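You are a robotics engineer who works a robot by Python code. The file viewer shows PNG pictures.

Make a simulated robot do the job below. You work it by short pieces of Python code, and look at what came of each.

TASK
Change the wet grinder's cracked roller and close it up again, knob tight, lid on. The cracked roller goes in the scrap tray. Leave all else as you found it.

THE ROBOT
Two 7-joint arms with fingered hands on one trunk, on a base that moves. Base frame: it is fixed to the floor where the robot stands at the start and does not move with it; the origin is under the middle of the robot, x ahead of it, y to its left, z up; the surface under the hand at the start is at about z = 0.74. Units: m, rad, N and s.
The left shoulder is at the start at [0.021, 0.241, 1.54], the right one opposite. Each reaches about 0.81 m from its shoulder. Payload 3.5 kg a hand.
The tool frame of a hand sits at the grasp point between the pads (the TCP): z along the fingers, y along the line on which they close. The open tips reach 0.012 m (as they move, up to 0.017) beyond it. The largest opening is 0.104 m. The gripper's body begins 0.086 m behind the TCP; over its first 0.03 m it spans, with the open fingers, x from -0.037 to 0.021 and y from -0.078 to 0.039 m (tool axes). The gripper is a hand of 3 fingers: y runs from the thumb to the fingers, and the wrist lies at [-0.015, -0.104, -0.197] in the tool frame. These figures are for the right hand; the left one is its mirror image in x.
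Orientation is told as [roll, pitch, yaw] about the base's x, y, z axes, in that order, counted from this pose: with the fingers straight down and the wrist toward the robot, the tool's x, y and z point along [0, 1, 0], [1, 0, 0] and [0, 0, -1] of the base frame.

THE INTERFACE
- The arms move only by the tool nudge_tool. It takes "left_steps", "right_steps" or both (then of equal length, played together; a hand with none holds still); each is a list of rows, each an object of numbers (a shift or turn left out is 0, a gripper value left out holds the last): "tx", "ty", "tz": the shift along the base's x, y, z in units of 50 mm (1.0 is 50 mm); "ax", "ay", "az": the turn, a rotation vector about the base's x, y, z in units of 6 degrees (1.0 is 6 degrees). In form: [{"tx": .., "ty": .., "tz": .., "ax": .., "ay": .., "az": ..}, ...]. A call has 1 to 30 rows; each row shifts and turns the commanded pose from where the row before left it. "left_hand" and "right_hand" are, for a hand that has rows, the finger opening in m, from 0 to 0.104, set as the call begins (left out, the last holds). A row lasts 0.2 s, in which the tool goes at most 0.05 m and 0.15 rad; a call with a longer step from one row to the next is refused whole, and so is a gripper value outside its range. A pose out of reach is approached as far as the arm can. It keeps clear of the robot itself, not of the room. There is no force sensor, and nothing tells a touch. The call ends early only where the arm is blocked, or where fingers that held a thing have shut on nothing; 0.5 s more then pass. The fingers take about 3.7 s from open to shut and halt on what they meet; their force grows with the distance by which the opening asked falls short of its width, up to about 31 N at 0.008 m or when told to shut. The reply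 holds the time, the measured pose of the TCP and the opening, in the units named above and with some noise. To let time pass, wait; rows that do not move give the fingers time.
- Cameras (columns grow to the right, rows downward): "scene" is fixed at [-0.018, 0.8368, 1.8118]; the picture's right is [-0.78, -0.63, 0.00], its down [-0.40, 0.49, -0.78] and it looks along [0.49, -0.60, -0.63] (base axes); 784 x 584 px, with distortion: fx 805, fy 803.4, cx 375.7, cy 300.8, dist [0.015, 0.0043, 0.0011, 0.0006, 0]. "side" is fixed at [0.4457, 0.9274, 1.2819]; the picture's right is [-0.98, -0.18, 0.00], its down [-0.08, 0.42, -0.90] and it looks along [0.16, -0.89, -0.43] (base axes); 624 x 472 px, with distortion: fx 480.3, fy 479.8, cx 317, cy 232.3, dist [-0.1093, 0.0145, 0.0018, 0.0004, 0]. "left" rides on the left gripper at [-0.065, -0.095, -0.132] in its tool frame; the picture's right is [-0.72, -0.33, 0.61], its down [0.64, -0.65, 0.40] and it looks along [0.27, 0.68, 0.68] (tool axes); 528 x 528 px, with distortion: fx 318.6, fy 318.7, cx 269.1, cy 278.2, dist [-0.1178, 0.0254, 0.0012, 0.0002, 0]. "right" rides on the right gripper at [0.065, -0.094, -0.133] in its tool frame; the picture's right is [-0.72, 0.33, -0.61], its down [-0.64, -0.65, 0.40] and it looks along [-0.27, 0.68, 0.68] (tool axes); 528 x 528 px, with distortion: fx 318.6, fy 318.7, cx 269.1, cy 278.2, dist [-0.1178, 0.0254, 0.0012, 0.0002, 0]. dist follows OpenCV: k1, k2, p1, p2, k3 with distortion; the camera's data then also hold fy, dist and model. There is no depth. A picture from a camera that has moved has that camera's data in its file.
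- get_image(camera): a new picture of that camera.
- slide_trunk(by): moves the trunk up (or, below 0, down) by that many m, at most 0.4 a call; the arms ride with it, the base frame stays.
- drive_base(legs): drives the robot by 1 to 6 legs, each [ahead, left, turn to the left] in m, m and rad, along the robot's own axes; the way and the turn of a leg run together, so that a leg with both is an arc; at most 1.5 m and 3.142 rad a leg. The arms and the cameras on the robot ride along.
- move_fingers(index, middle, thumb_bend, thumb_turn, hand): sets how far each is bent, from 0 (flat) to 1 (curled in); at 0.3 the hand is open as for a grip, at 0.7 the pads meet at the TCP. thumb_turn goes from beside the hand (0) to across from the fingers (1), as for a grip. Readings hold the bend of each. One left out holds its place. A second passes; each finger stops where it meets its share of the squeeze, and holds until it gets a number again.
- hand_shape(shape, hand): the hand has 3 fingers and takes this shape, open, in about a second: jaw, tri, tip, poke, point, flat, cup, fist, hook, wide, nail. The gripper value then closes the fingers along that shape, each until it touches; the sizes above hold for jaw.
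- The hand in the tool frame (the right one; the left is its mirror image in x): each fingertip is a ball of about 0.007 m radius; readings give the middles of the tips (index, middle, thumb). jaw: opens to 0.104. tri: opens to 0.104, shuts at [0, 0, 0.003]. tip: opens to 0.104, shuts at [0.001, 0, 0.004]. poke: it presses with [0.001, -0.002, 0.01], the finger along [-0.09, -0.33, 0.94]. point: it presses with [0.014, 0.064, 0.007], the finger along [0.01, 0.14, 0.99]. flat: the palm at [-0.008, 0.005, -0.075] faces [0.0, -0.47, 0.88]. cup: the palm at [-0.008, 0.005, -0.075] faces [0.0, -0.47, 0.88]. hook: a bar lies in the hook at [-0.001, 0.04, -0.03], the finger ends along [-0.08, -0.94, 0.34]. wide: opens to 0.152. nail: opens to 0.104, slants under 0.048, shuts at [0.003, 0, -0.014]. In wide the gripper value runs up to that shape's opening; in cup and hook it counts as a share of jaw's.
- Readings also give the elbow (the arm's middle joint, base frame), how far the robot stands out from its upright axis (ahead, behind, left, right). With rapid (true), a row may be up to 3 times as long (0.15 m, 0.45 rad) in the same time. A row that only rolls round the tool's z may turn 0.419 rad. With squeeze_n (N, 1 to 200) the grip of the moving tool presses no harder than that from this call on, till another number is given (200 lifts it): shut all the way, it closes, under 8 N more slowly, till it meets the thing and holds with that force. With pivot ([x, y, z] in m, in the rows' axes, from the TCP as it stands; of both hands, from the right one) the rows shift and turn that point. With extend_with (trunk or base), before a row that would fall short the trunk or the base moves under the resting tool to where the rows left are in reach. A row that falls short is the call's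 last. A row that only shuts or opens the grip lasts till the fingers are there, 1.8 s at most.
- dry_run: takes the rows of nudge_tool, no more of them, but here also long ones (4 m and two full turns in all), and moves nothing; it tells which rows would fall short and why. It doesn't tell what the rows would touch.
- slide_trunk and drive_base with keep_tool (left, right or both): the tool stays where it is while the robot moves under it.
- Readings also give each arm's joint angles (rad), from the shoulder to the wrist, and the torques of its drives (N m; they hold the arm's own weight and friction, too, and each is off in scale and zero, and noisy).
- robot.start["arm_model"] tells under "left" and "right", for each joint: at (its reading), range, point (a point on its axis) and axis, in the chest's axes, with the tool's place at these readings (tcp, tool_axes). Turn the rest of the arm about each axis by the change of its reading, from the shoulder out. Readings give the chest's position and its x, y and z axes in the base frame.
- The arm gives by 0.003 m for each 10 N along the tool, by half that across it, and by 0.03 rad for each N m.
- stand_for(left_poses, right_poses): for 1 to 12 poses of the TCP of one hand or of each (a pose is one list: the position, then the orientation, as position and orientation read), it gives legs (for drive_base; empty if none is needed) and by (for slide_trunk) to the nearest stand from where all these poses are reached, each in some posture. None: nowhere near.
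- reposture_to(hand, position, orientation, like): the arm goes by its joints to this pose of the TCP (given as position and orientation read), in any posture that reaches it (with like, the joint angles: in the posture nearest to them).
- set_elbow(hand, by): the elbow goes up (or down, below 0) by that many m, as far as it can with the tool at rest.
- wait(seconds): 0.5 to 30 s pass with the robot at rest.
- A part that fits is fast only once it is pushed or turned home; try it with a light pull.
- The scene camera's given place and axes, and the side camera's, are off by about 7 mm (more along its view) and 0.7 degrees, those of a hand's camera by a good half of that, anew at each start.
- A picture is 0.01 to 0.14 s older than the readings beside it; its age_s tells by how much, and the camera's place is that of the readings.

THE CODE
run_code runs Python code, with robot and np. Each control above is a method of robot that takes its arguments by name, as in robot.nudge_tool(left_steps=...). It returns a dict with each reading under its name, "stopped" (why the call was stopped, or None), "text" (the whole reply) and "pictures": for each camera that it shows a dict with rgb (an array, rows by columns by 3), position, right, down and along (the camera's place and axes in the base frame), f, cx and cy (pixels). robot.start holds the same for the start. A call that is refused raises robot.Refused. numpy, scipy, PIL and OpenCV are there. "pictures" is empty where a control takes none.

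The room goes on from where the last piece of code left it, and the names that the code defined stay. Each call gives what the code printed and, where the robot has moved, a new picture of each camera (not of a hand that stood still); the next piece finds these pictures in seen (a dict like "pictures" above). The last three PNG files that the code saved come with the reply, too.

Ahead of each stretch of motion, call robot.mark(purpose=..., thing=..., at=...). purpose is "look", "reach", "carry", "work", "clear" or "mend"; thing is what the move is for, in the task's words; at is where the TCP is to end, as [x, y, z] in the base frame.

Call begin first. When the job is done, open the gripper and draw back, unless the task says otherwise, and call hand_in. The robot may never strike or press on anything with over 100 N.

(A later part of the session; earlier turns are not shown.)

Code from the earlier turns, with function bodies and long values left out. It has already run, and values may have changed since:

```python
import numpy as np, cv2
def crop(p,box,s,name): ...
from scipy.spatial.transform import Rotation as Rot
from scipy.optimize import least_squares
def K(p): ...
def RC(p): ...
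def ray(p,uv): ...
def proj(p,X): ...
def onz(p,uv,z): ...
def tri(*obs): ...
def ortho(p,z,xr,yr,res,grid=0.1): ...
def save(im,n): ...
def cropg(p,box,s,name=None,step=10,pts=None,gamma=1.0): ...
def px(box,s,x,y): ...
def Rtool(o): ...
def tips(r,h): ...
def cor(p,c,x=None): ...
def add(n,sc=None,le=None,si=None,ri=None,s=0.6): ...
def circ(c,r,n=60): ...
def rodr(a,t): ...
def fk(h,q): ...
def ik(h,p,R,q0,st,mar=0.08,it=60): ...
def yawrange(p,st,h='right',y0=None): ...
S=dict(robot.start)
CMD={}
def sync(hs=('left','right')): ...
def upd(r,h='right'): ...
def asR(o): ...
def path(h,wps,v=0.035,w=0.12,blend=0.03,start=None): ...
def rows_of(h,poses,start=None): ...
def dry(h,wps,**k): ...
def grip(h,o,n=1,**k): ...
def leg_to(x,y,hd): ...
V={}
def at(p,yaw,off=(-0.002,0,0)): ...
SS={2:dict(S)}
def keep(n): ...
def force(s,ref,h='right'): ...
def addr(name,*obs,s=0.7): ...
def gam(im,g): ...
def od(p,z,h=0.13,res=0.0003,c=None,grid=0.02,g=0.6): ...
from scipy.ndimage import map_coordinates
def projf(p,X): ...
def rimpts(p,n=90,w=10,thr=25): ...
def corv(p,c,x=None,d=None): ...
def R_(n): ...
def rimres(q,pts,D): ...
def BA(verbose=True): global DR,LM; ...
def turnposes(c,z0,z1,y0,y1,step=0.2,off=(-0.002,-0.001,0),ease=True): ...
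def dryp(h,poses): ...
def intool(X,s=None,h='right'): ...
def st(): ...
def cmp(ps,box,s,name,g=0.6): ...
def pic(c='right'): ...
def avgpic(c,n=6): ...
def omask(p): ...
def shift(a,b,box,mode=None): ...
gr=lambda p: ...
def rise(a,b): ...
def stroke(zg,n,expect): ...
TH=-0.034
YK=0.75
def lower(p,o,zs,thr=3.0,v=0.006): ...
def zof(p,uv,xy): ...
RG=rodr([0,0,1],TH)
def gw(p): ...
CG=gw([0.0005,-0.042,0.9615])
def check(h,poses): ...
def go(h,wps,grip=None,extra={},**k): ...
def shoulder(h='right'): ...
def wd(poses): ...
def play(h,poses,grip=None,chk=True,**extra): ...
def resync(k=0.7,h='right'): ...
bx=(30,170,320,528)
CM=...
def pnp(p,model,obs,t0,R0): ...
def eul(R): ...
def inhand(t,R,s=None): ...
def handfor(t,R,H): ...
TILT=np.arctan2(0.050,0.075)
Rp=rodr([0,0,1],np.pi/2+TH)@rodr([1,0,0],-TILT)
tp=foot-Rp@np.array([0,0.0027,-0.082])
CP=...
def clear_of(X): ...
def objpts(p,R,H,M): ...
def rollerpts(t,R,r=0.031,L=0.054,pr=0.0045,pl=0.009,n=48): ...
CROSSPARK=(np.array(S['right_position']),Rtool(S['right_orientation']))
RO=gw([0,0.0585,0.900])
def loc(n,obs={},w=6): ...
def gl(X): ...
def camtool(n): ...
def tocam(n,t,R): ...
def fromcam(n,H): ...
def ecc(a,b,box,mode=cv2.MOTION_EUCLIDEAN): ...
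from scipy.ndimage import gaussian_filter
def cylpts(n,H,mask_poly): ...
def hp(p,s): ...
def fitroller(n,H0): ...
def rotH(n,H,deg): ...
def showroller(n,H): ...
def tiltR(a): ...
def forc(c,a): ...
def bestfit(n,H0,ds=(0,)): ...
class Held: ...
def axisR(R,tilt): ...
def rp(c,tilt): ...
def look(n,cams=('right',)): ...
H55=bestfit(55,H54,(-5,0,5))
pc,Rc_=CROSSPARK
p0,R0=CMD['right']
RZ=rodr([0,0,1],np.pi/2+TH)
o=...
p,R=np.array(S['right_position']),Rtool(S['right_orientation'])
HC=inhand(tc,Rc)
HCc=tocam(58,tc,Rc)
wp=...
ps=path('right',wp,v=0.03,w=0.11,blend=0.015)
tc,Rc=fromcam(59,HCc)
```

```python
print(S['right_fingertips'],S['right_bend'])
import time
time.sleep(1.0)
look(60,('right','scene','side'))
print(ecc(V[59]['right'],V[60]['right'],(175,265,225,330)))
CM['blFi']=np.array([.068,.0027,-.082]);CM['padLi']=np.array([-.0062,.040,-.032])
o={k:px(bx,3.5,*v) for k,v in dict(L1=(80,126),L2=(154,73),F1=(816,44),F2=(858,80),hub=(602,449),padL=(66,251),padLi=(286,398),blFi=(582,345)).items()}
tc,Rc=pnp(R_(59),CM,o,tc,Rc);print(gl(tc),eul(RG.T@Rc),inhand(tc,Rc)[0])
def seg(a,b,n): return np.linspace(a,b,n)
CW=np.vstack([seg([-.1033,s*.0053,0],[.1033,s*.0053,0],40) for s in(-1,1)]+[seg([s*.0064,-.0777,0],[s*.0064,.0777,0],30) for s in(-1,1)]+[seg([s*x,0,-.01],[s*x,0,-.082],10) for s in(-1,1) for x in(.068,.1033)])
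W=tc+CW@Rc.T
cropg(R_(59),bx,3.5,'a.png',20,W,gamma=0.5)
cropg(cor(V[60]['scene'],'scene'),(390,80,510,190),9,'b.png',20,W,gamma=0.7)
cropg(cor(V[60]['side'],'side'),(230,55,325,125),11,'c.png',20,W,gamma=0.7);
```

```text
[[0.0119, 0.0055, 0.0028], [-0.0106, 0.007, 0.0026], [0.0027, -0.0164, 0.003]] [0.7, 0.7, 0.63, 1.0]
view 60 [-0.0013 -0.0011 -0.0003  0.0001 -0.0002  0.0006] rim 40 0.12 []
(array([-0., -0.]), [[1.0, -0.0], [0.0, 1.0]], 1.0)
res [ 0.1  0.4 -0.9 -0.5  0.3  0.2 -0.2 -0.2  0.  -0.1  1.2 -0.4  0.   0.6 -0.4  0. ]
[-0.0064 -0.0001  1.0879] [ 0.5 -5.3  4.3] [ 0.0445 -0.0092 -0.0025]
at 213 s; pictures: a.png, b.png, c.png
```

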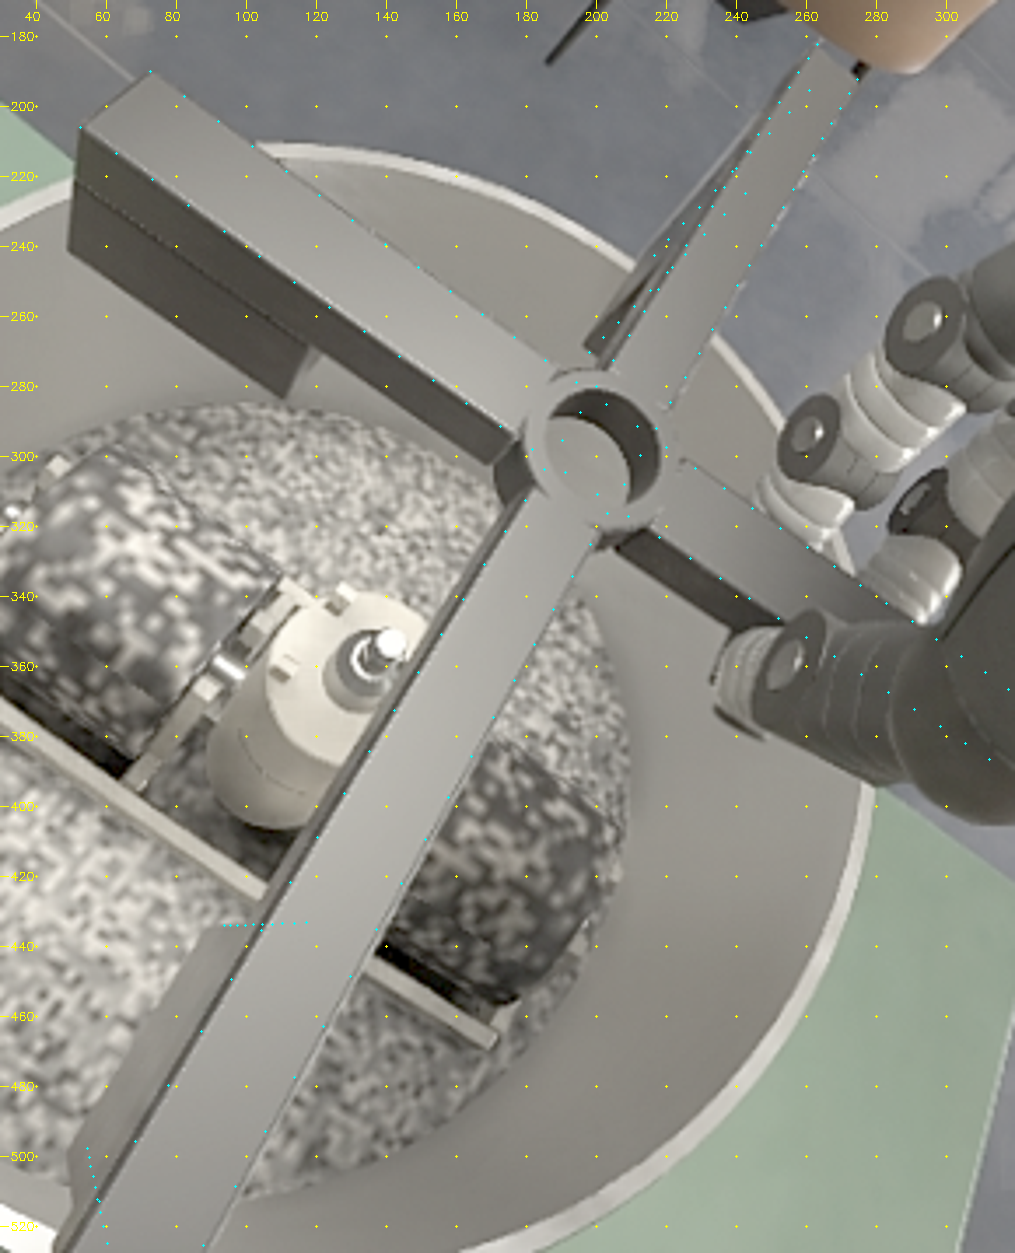

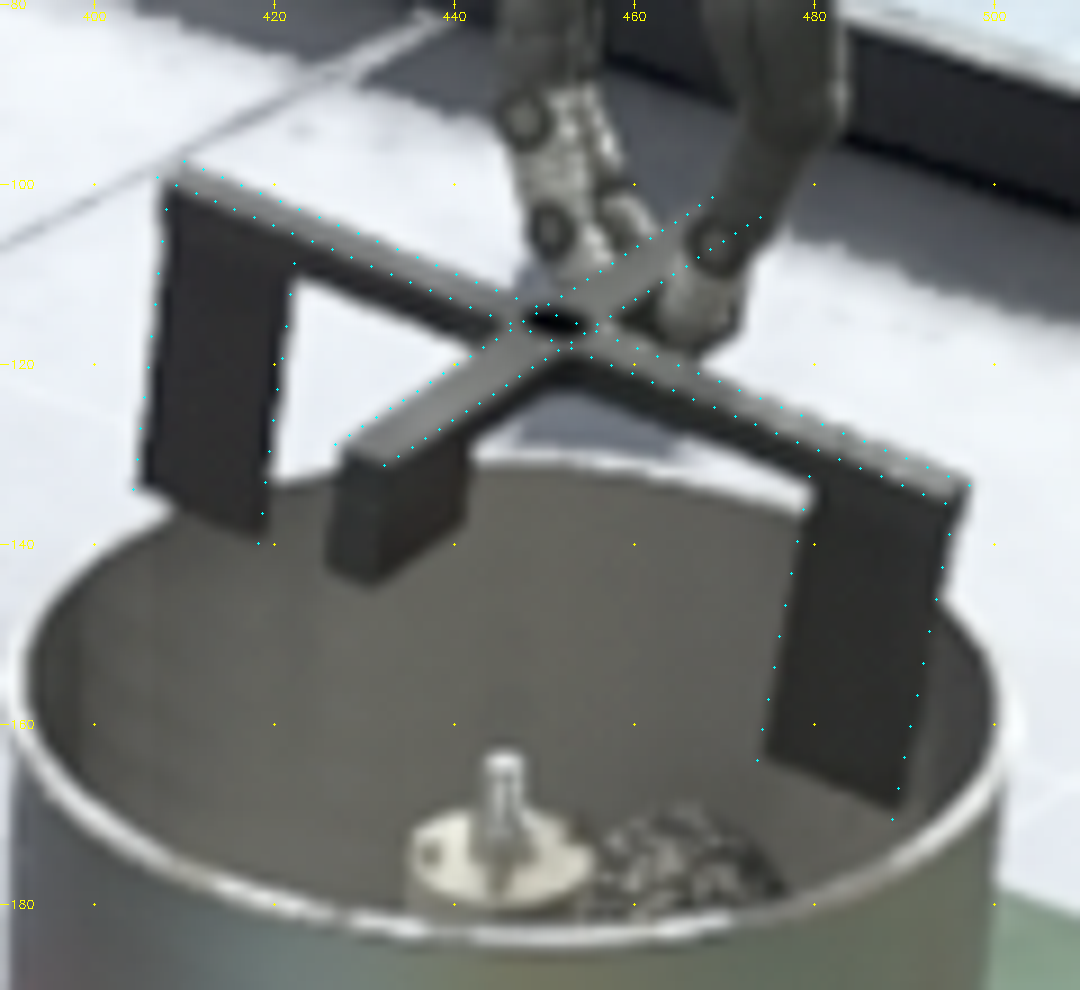

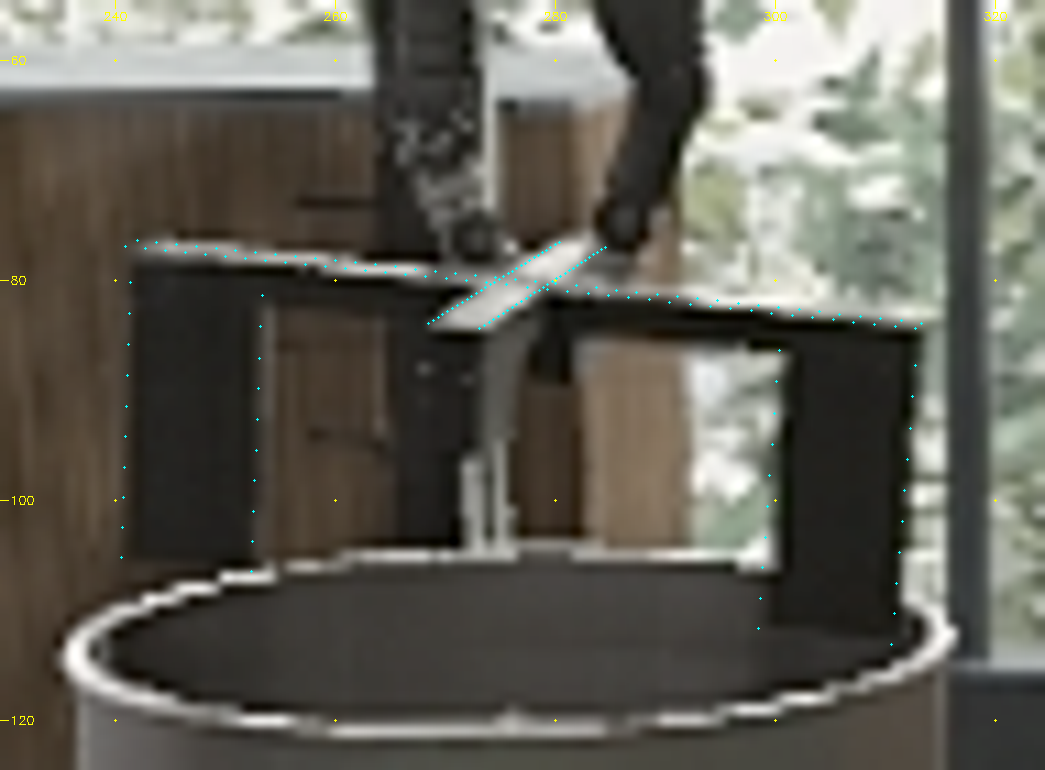

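```python
def mpnp(views,t0,R0):
    def f(x):
        R=Rot.from_rotvec(x[:3]).as_matrix()@R0
        return np.concatenate([(projf(p,np.array([CM[k] for k in o])@R.T+t0+x[3:])-np.array(list(o.values()))).ravel() for p,o in views])
    s=least_squares(f,np.zeros(6),x_scale=.01,loss='soft_l1');print('res',s.fun.round(1));return t0+s.x[3:],Rot.from_rotvec(s.x[:3]).as_matrix()@R0
CM.update(blFo=np.array([.1033,.0027,-.082]),blNo=np.array([-.1033,.0027,-.082]),blNi=np.array([-.068,.0027,-.082]))
o['blNi']=px(bx,3.5,206,925)
osc={k:px((390,80),9,*v) for k,v in dict(blFo=(138,489),blNo=(897,808),blNi=(762,753),F1=(166,173),N2=(970,479)).items()}
tc,Rc=mpnp([(R_(59),o),(cor(V[60]['scene'],'scene'),osc)],tc,Rc);print(gl(tc),eul(RG.T@Rc))
# edge model for automatic refits
def E(a,b,n): P_=seg(a,b,n);d=np.array(b,float)-a;return np.hstack([P_,np.tile(d/np.linalg.norm(d),(n,1))])
aa=np.linspace(0,2*np.pi,24,endpoint=False)
ED=np.vstack([E([-.1,.0053,0],[-.016,.0053,0],20),E([-.1,-.0053,0],[-.016,-.0053,0],20),E([.02,-.0053,0],[.1,-.0053,0],12),E([.02,.0053,0],[.1,.0053,0],12),E([.1033,-.003,0],[.1033,.003,0],4),
 E([.0064,.016,0],[.0064,.075,0],20),E([-.0064,.016,0],[-.0064,.075,0],20),E([-.005,.0777,0],[.005,.0777,0],6),E([-.0062,.043,-.032],[-.0062,.075,-.032],12),E([-.0064,.0777,-.003],[-.0064,.0777,-.03],8),E([-.0064,-.015,0],[-.0064,-.032,0],6),
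 np.stack([.0079*np.cos(aa),.0079*np.sin(aa),0*aa,-np.sin(aa),np.cos(aa),0*aa],1)])
def edgefit(n,t,R,ED,ws=(8,5,3,2)):
    q=R_(n);im=[gaussian_filter(np.sqrt(np.asarray(q['rgb'])[...,c].astype(float)),0.8) for c in range(3)]
    for w in ws:
        X=t+ED[:,:3]@R.T;u=projf(q,X);d=projf(q,X+1e-4*ED[:,3:]@R.T)-u;d/=np.linalg.norm(d,axis=1)[:,None];nn=np.stack([d[:,1],-d[:,0]],1)
        s=np.arange(-w,w+.01,.25);L=u[:,None]+s[None,:,None]*nn[:,None]
        g=sum(np.gradient(map_coordinates(I,[L[...,1],L[...,0]],order=3,mode='nearest'),axis=1)**2 for I in im)*np.exp(-(s/w)**2)
        k=g.argmax(1);ok=(k>0)&(k<len(s)-1)&(u.min(1)>3)&(u.max(1)<524);U=L[np.arange(len(k)),k]
        f=lambda x:np.r_[((projf(q,t+x[3:]+ED[:,:3]@(Rot.from_rotvec(x[:3]).as_matrix()@R).T)-U)*nn).sum(1)[ok],x[:3]*5,x[3:]*100]
        so=least_squares(f,np.zeros(6),x_scale=.01,loss='cauchy',f_scale=max(.6,w/4));t=t+so.x[3:];R=Rot.from_rotvec(so.x[:3]).as_matrix()@R
    print('edge med res',np.median(np.abs(so.fun)).round(2),ok.sum());return t,R
t2,R2=edgefit(60,tc,Rc,ED);print(gl(t2),eul(RG.T@R2))
loc(31);t3,R3=edgefit(31,gw([0,0,.9642]),RG,ED);print('seated ref',gl(t3),eul(RG.T@R3))
H60=tocam(60,tc,Rc);hd=Held(60,H60);ref=dict(S)
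go('right',[hd.pose(gw([0,0,1.088]),RG),hd.pose(gw([0,0,1.05]),RG)],v=0.012,w=0.05,blend=0.002);print(force(S,ref))
look(61,('right','scene'));tc,Rc=edgefit(61,*fromcam(61,H60),ED);print(gl(tc),eul(RG.T@Rc),S['right_fingertips'])
W=tc+CW@Rc.T
cropg(R_(61),bx,3.5,'a.png',20,tc+ED[:,:3]@Rc.T,gamma=0.5)
cropg(cor(V[61]['scene'],'scene'),(390,80,510,190),9,'b.png',20,W,gamma=0.7);
```

```text
res [-0.4 -0.2 -1.2 -1.   0.6  0.4  0.1  0.   0.7 -0.   0.6 -0.2 -0.1  1.  -0.4  0.9  0.8  0.  -0.6  0.5 -0.5  1.1 -0.6  0.8 -0.7  0.4  0.4 -0.1]
[-0.007  -0.0002  1.089 ] [ 0.4 -4.9  4.3]
edge med res 0.23 163
[-0.0068 -0.0002  1.0888] [ 0.3 -4.7  4.3]
view 31 [ 0.0001 -0.0001  0.0008  0.0002  0.0005 -0.0003] rim 36 0.15 []
edge med res 0.26 164
seated ref [-0.0008 -0.0001  0.9655] [-0.1  0.2 -0.2]
t 214.5 stopped: None | right [0.8146, -0.4686, 1.0451] [0.04, 0.047, -0.094] open 0.0065 elbow [0.4994, -0.6451, 1.2956] chest [0.2076, -0.2034, 1.3818]
{"right joints allow a turn about the tool's z of": [2.793, -2.269]}
[ 0.8  1.1 -2.5]
view 61 [ 0.0009 -0.0012  0.0005  0.0006  0.0003 -0.0008] rim 38 0.1 []
edge med res 0.22 162
[ 0.0005 -0.0001  1.0519] [-0.1  0.1 -0.2] [[0.0119, 0.0055, 0.0028], [-0.0104, 0.007, 0.0032], [0.0027, -0.0164, 0.003]]
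at 215 s; pictures: scene, right, side, a.png, b.png
```

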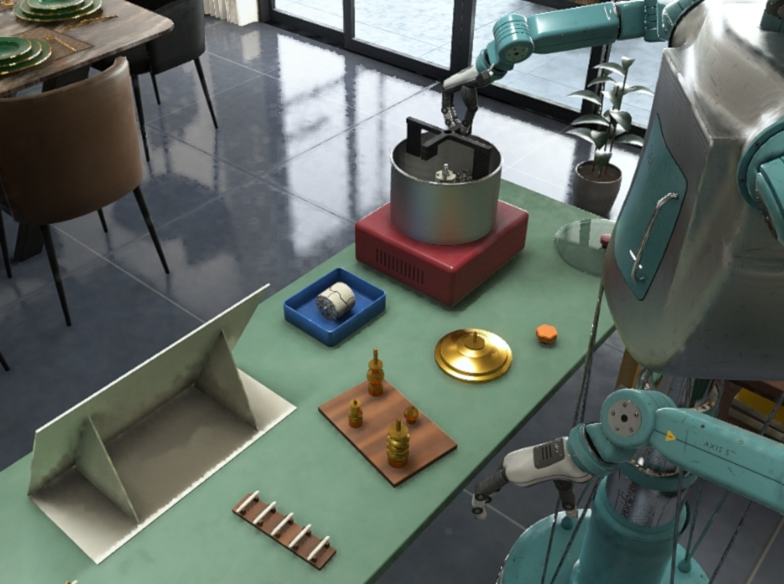

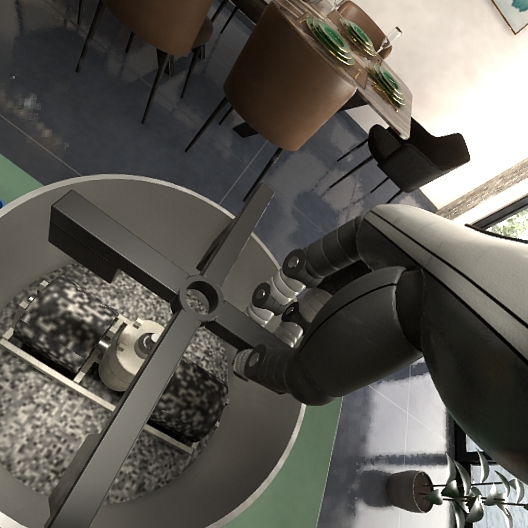

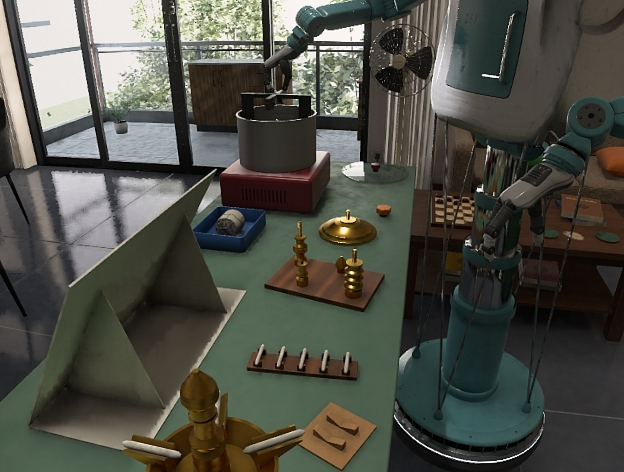

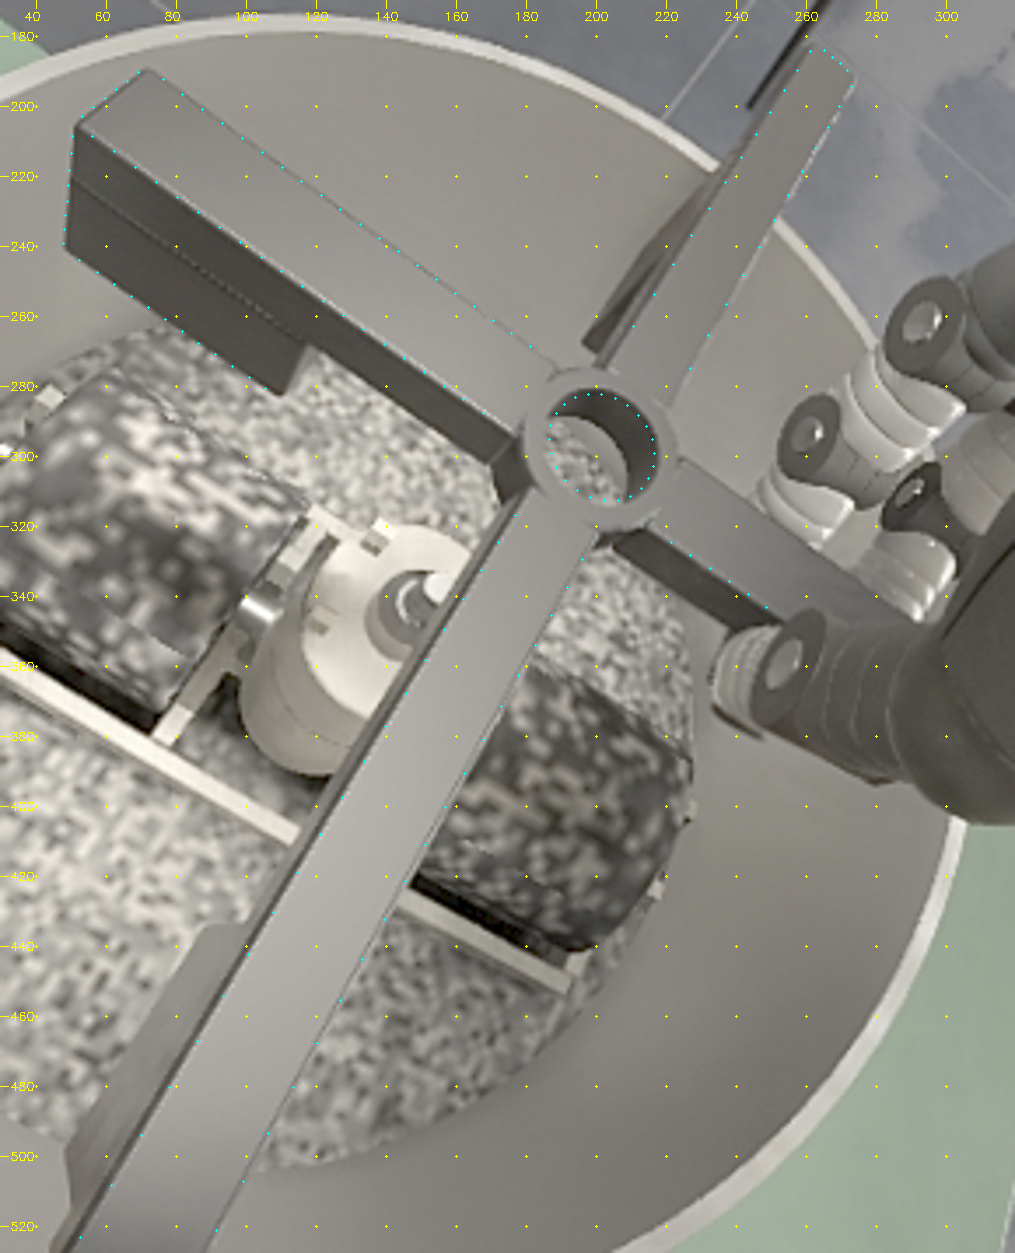

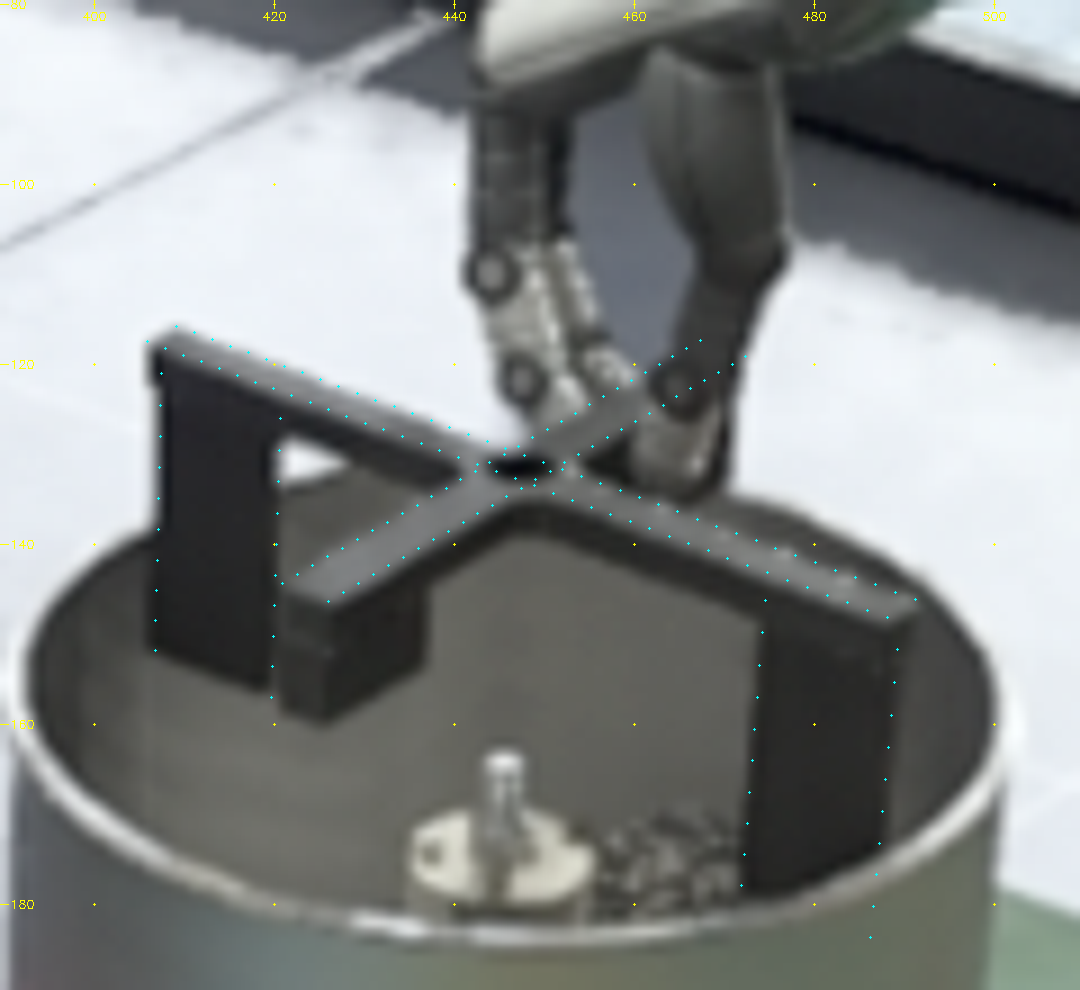

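```python
def crossstep(n,z,v):
    global HX,hd,tc,Rc
    go('right',[hd.pose(gw([-0.0006,-0.0002,z]),RG)],v=v,w=0.03)
    look(n);tc,Rc=edgefit(n,*fromcam(n,HX),ED);print('>>',gl(tc),eul(RG.T@Rc),force(S,ref))
    HX=tocam(n,tc,Rc);hd=Held(n,HX);return gl(tc),eul(RG.T@Rc)
HX=tocam(61,tc,Rc);hd=Held(61,HX)
g_,e_=crossstep(62,0.995,0.014);ref=dict(S)
assert np.hypot(g_[0]+.0006,g_[1])<0.0025 and np.abs(e_).max()<2
g_,e_=crossstep(63,0.979,0.005)
cropg(R_(63),(150,240,300,380),7,'a.png',20,None,gamma=0.6);
```

```text
t 216.1 stopped: None | right [0.8139, -0.4671, 0.9887] [0.045, 0.041, -0.093] open 0.0065 elbow [0.503, -0.6415, 1.2787] chest [0.2077, -0.2034, 1.3814]
{"right joints allow a turn about the tool's z of": [2.443, -0.524]}
view 62 [-0.0005  0.0005  0.0001  0.      0.0001 -0.0003] rim 40 0.12 []
edge med res 0.25 163
>> [-0.0009  0.0004  0.9955] [-0.1 -0.3 -1.2] [ 1.   1.4 -3.2]
t 217.6 stopped: None | right [0.815, -0.4686, 0.972] [0.048, 0.047, -0.067] open 0.0065 elbow [0.5035, -0.6361, 1.269] chest [0.2077, -0.2033, 1.3814]
{"right joints allow a turn about the tool's z of": [2.443, -0.349]}
view 63 [ 0.0013 -0.      0.0007  0.      0.0006  0.0001] rim 36 0.11 []
edge med res 0.41 162
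>> [-0.0018  0.0008  0.9791] [-0.2  0.3  0.3] [ 1.3  0.7 -2.1]
at 218 s; pictures: scene, right, side, a.png
```

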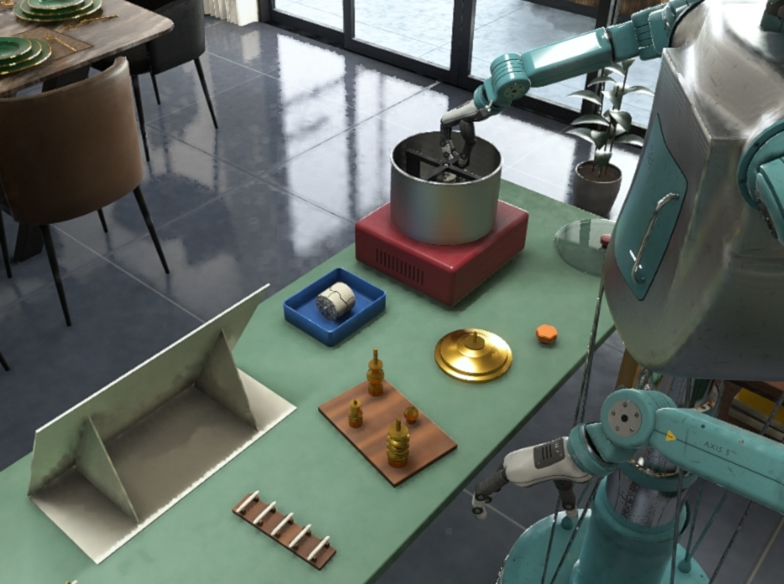

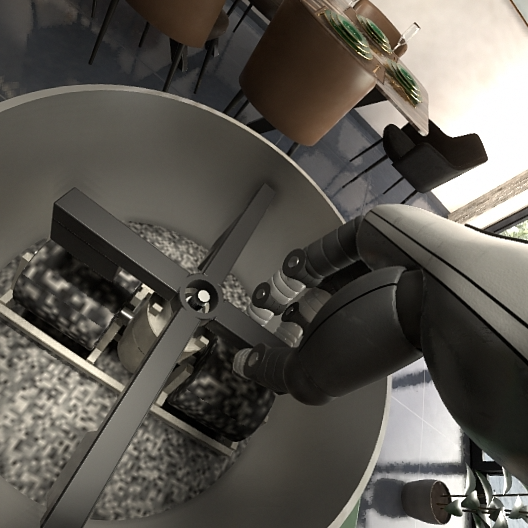

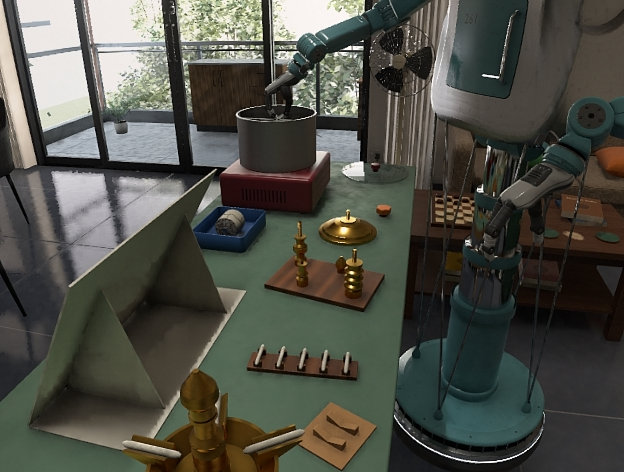

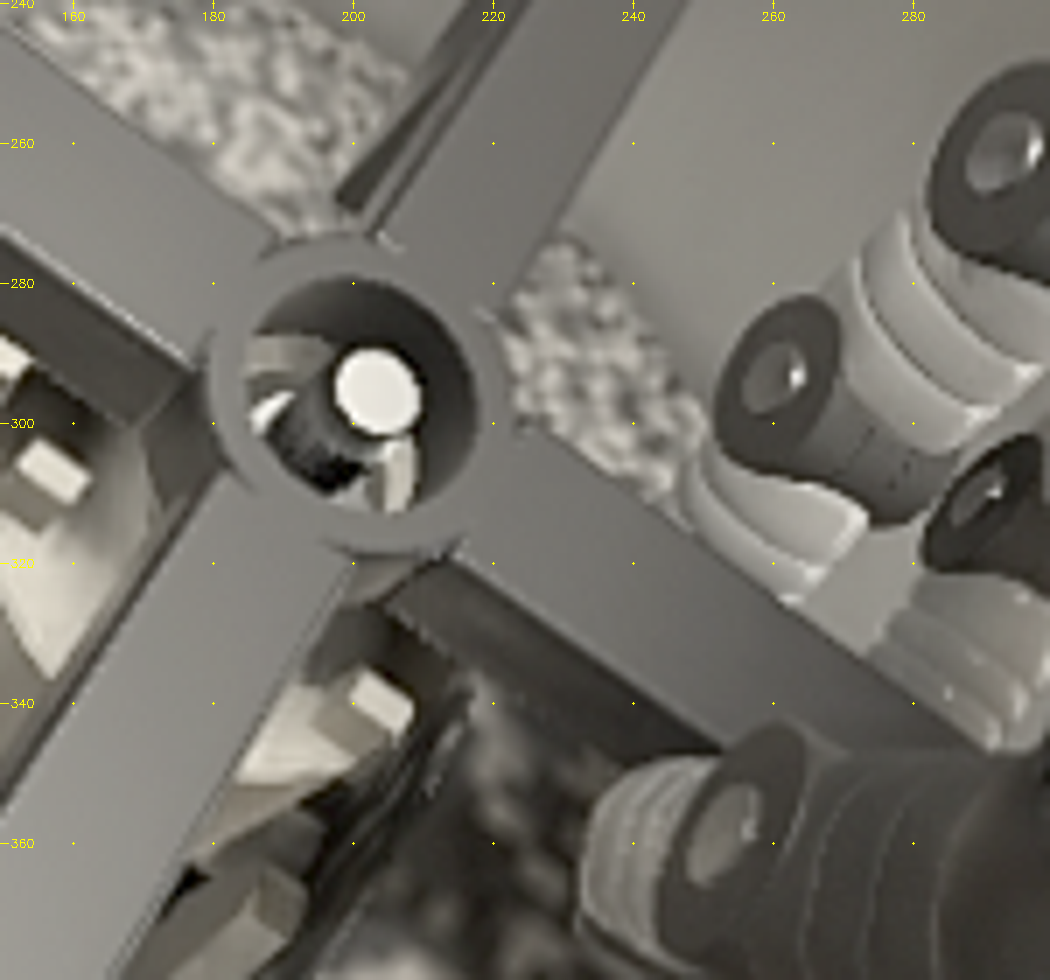

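```python
ref=dict(S)
g_,e_=crossstep(64,0.9645,0.004)
cmp([V[32]['right'],V[64]['right']],(150,240,280,360),6,'a.png')
```

```text
t 218.9 stopped: None | right [0.8169, -0.4693, 0.9573] [0.054, 0.041, -0.076] open 0.0065 elbow [0.4969, -0.6296, 1.2551] chest [0.2074, -0.2034, 1.3814]
{"right joints allow a turn about the tool's z of": [2.269, -0.349]}
view 64 [-0.0005  0.0008 -0.     -0.0003  0.0001  0.0004] rim 32 0.12 []
edge med res 0.28 157
>> [ 0.0003 -0.0008  0.9675] [2.  0.7 0.5] [-1.  -1.   3.1]
at 219 s; pictures: scene, right, side, a.png
```

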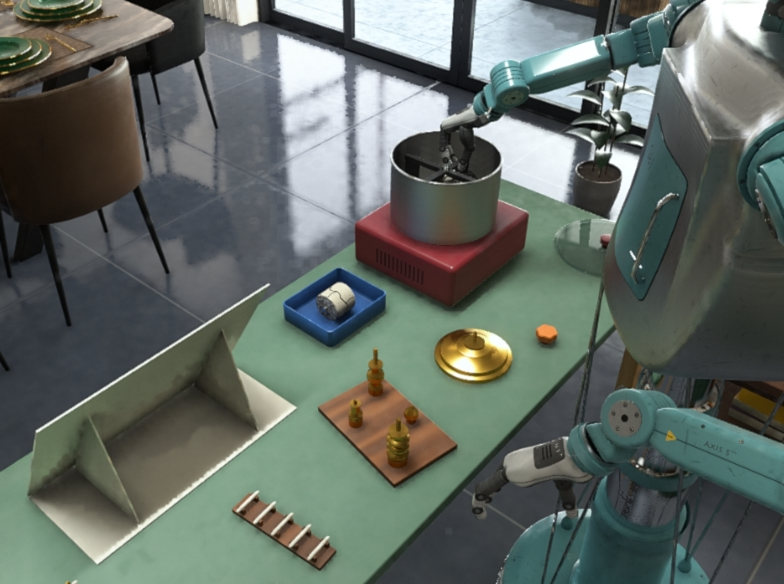

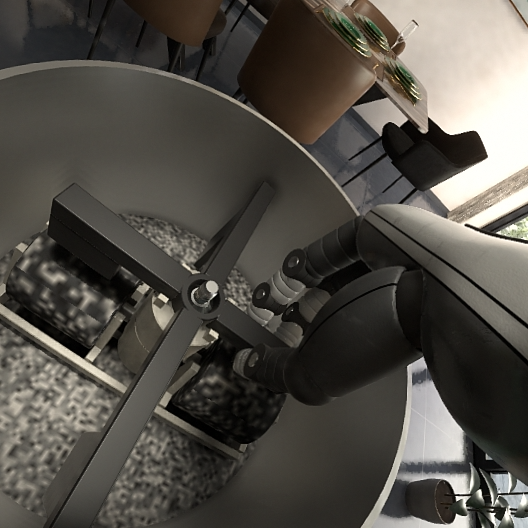

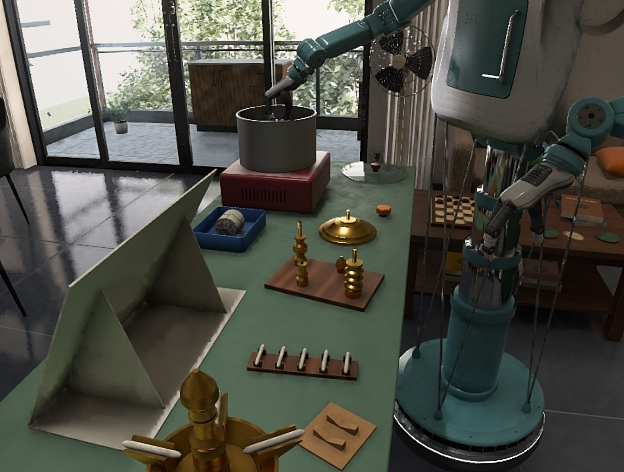

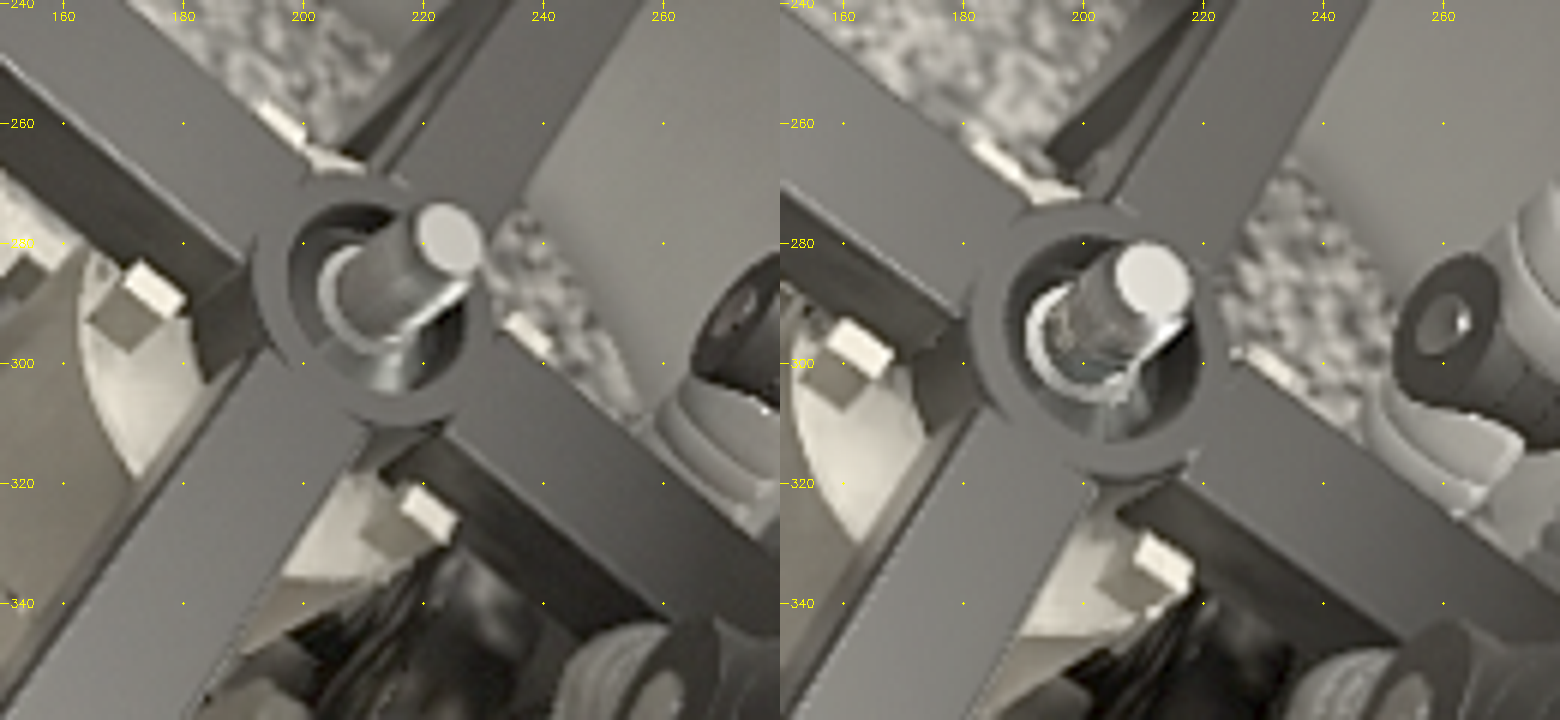

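```python
p0,R0=CMD['right']
go('right',[(p0+[-0.0015,0.0008,0],R0)],v=0.004)
look(65);tc,Rc=edgefit(65,*fromcam(65,HX),ED);print('>>',gl(tc),eul(RG.T@Rc),force(S,ref))
robot.mark(purpose='clear',thing='wiper cross piece over the rollers',at=list(p0+[0,0,0.08]))
grip('right',0.044)
look(66);tc,Rc=edgefit(66,gw([0,0,.9655]),RG,ED);print('>>',gl(tc),eul(RG.T@Rc))
cmp([V[31]['right'],V[66]['right']],(150,240,280,360),6,'a.png')
```

```text
t 219.6 stopped: None | right [0.8147, -0.4696, 0.9582] [0.054, 0.041, -0.076] open 0.0065 elbow [0.4992, -0.632, 1.2581] chest [0.2076, -0.2033, 1.3814]
{"right joints allow a turn about the tool's z of": [2.269, -0.349]}
view 65 [-0.0003 -0.0009 -0.      0.0001 -0.      0.0003] rim 33 0.08 []
edge med res 0.28 163
>> [-0.001  -0.0003  0.9663] [ 1.6 -0.1 -0.2] [-0.3 -1.1  3.2]
t 221.1 stopped: None | right [0.8141, -0.4686, 0.9572] [0.054, 0.041, -0.076] open 0.0447 elbow [0.4984, -0.6318, 1.2556] chest [0.2076, -0.2033, 1.3814]
view 66 [ 0.0006  0.0005  0.0003 -0.0003  0.0003  0.0004] rim 35 0.19 []
edge med res 0.26 163
>> [-0.0009  0.0006  0.9654] [-0.1  0.3 -0.7]
at 221 s; pictures: scene, right, side, a.png
```

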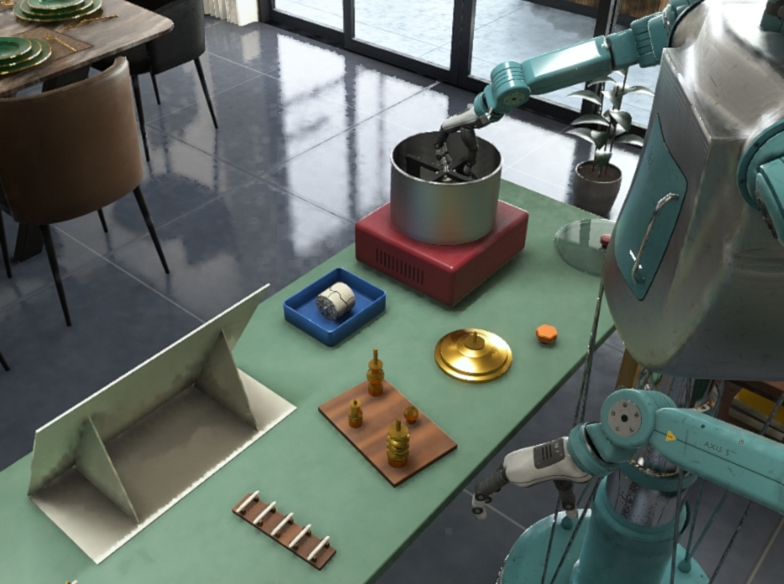

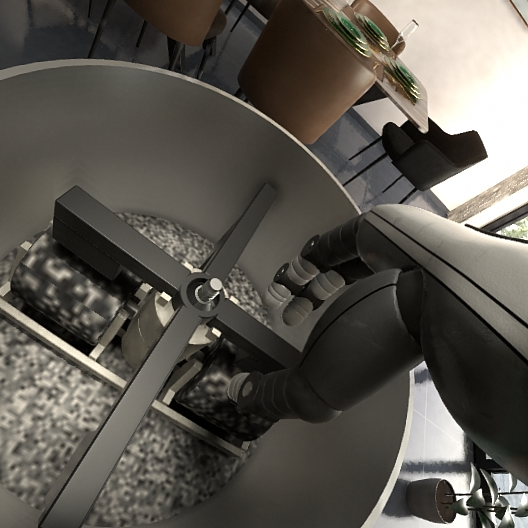

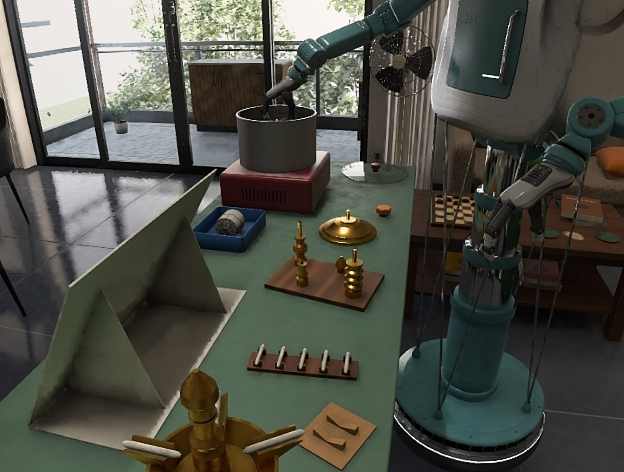

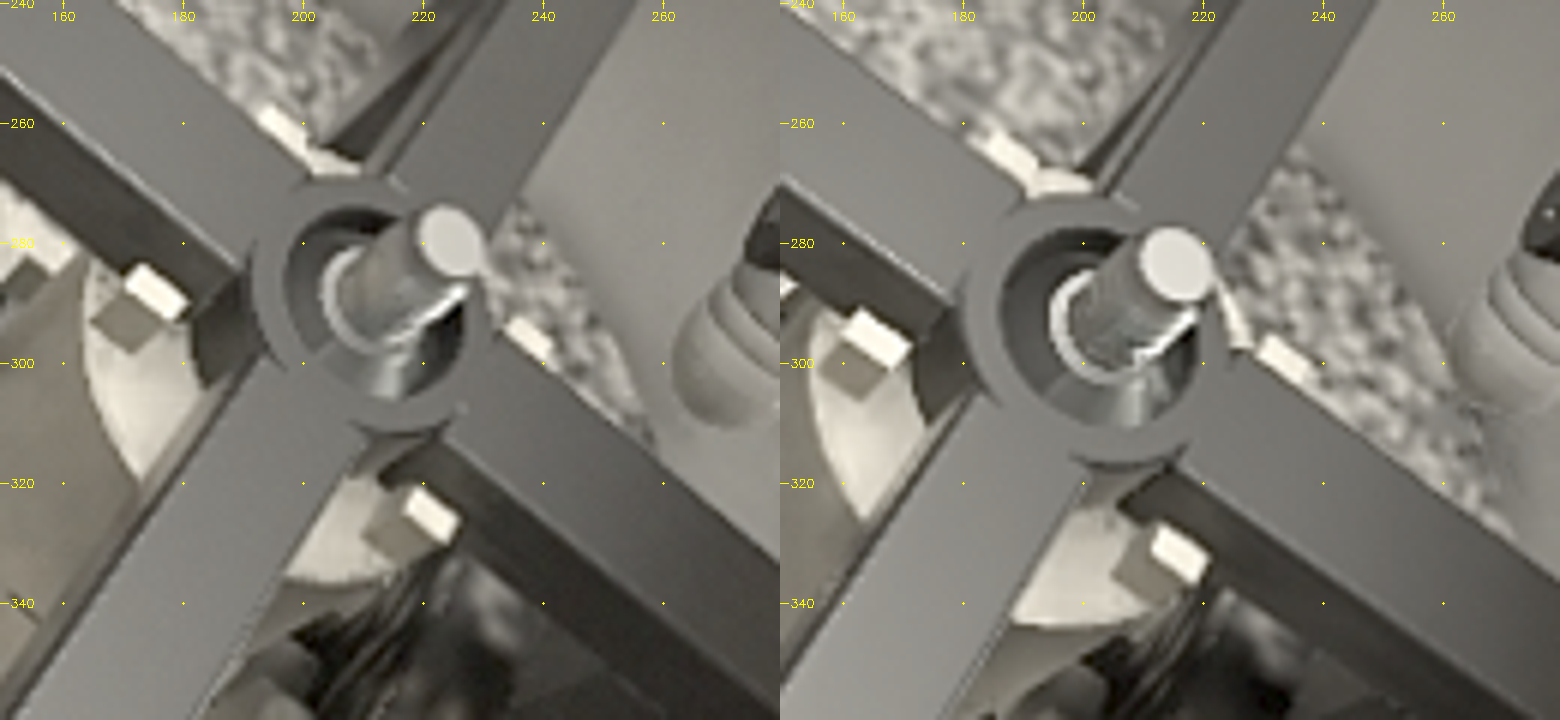

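```python
p0,R0=CMD['right'];KT=np.array([0.4846,-0.3194,0.7605])
go('right',[(p0+[0,0,0.04],R0)],v=0.025)
robot.mark(purpose='reach',thing='knob',at=list(KT))
wp=[(p0+[0,0,0.085],0.),([0.72,-0.50,1.05],0.3),([0.665,-0.51,1.045],0.5),([0.59,-0.44,0.95],0.7),([0.50,-0.335,0.85],YK),(KT+[0,0,0.04],YK)]
go('right',wp,grip=0.062,v=0.04,w=0.14,blend=0.025);resync(0.6)
V[67]={'right':avgpic('right',4)};SS[67]=dict(S)
# knob outline model
ak=np.linspace(0,2*np.pi,72,endpoint=False);rk=0.0199-0.0013*np.cos(6*ak)
KM=np.vstack([np.stack([(rk-dr)*np.cos(ak),(rk-dr)*np.sin(ak),0*ak+z],1) for dr,z in((0.002,0),(0,-0.002),(0,-0.017))])
tk=np.array(SS[28]['right_position'])+asR(YK)@np.array([-0.002,-0.002,-0.004])
cropg(R_(67),(160,300,280,420),8,'a.png',20,tk+KM@rodr([0,0,1],YK).T,gamma=0.6)
cropg(R_(7),(175,295,295,415),8,'b.png',20,LM['ok']+KM@RG.T,gamma=0.6);print(tk)
```

```text
t 222.1 stopped: None | right [0.8143, -0.4695, 0.9976] [0.054, 0.041, -0.076] open 0.0445 elbow [0.5011, -0.6418, 1.2871] chest [0.2076, -0.2034, 1.382]
{"right joints allow a turn about the tool's z of": [2.618, -0.349]}
t 225.7 stopped: None | right [0.4806, -0.321, 0.7999] [0.0, 0.002, 0.751] open 0.0605 elbow [0.2295, -0.5426, 1.1523] chest [0.2075, -0.2032, 1.3819]
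{"right joints allow a turn about the tool's z of": [0.175, -1.047]}
[ 0.4842 -0.3225  0.7642]
at 226 s; pictures: scene, right, side, a.png, b.png
```

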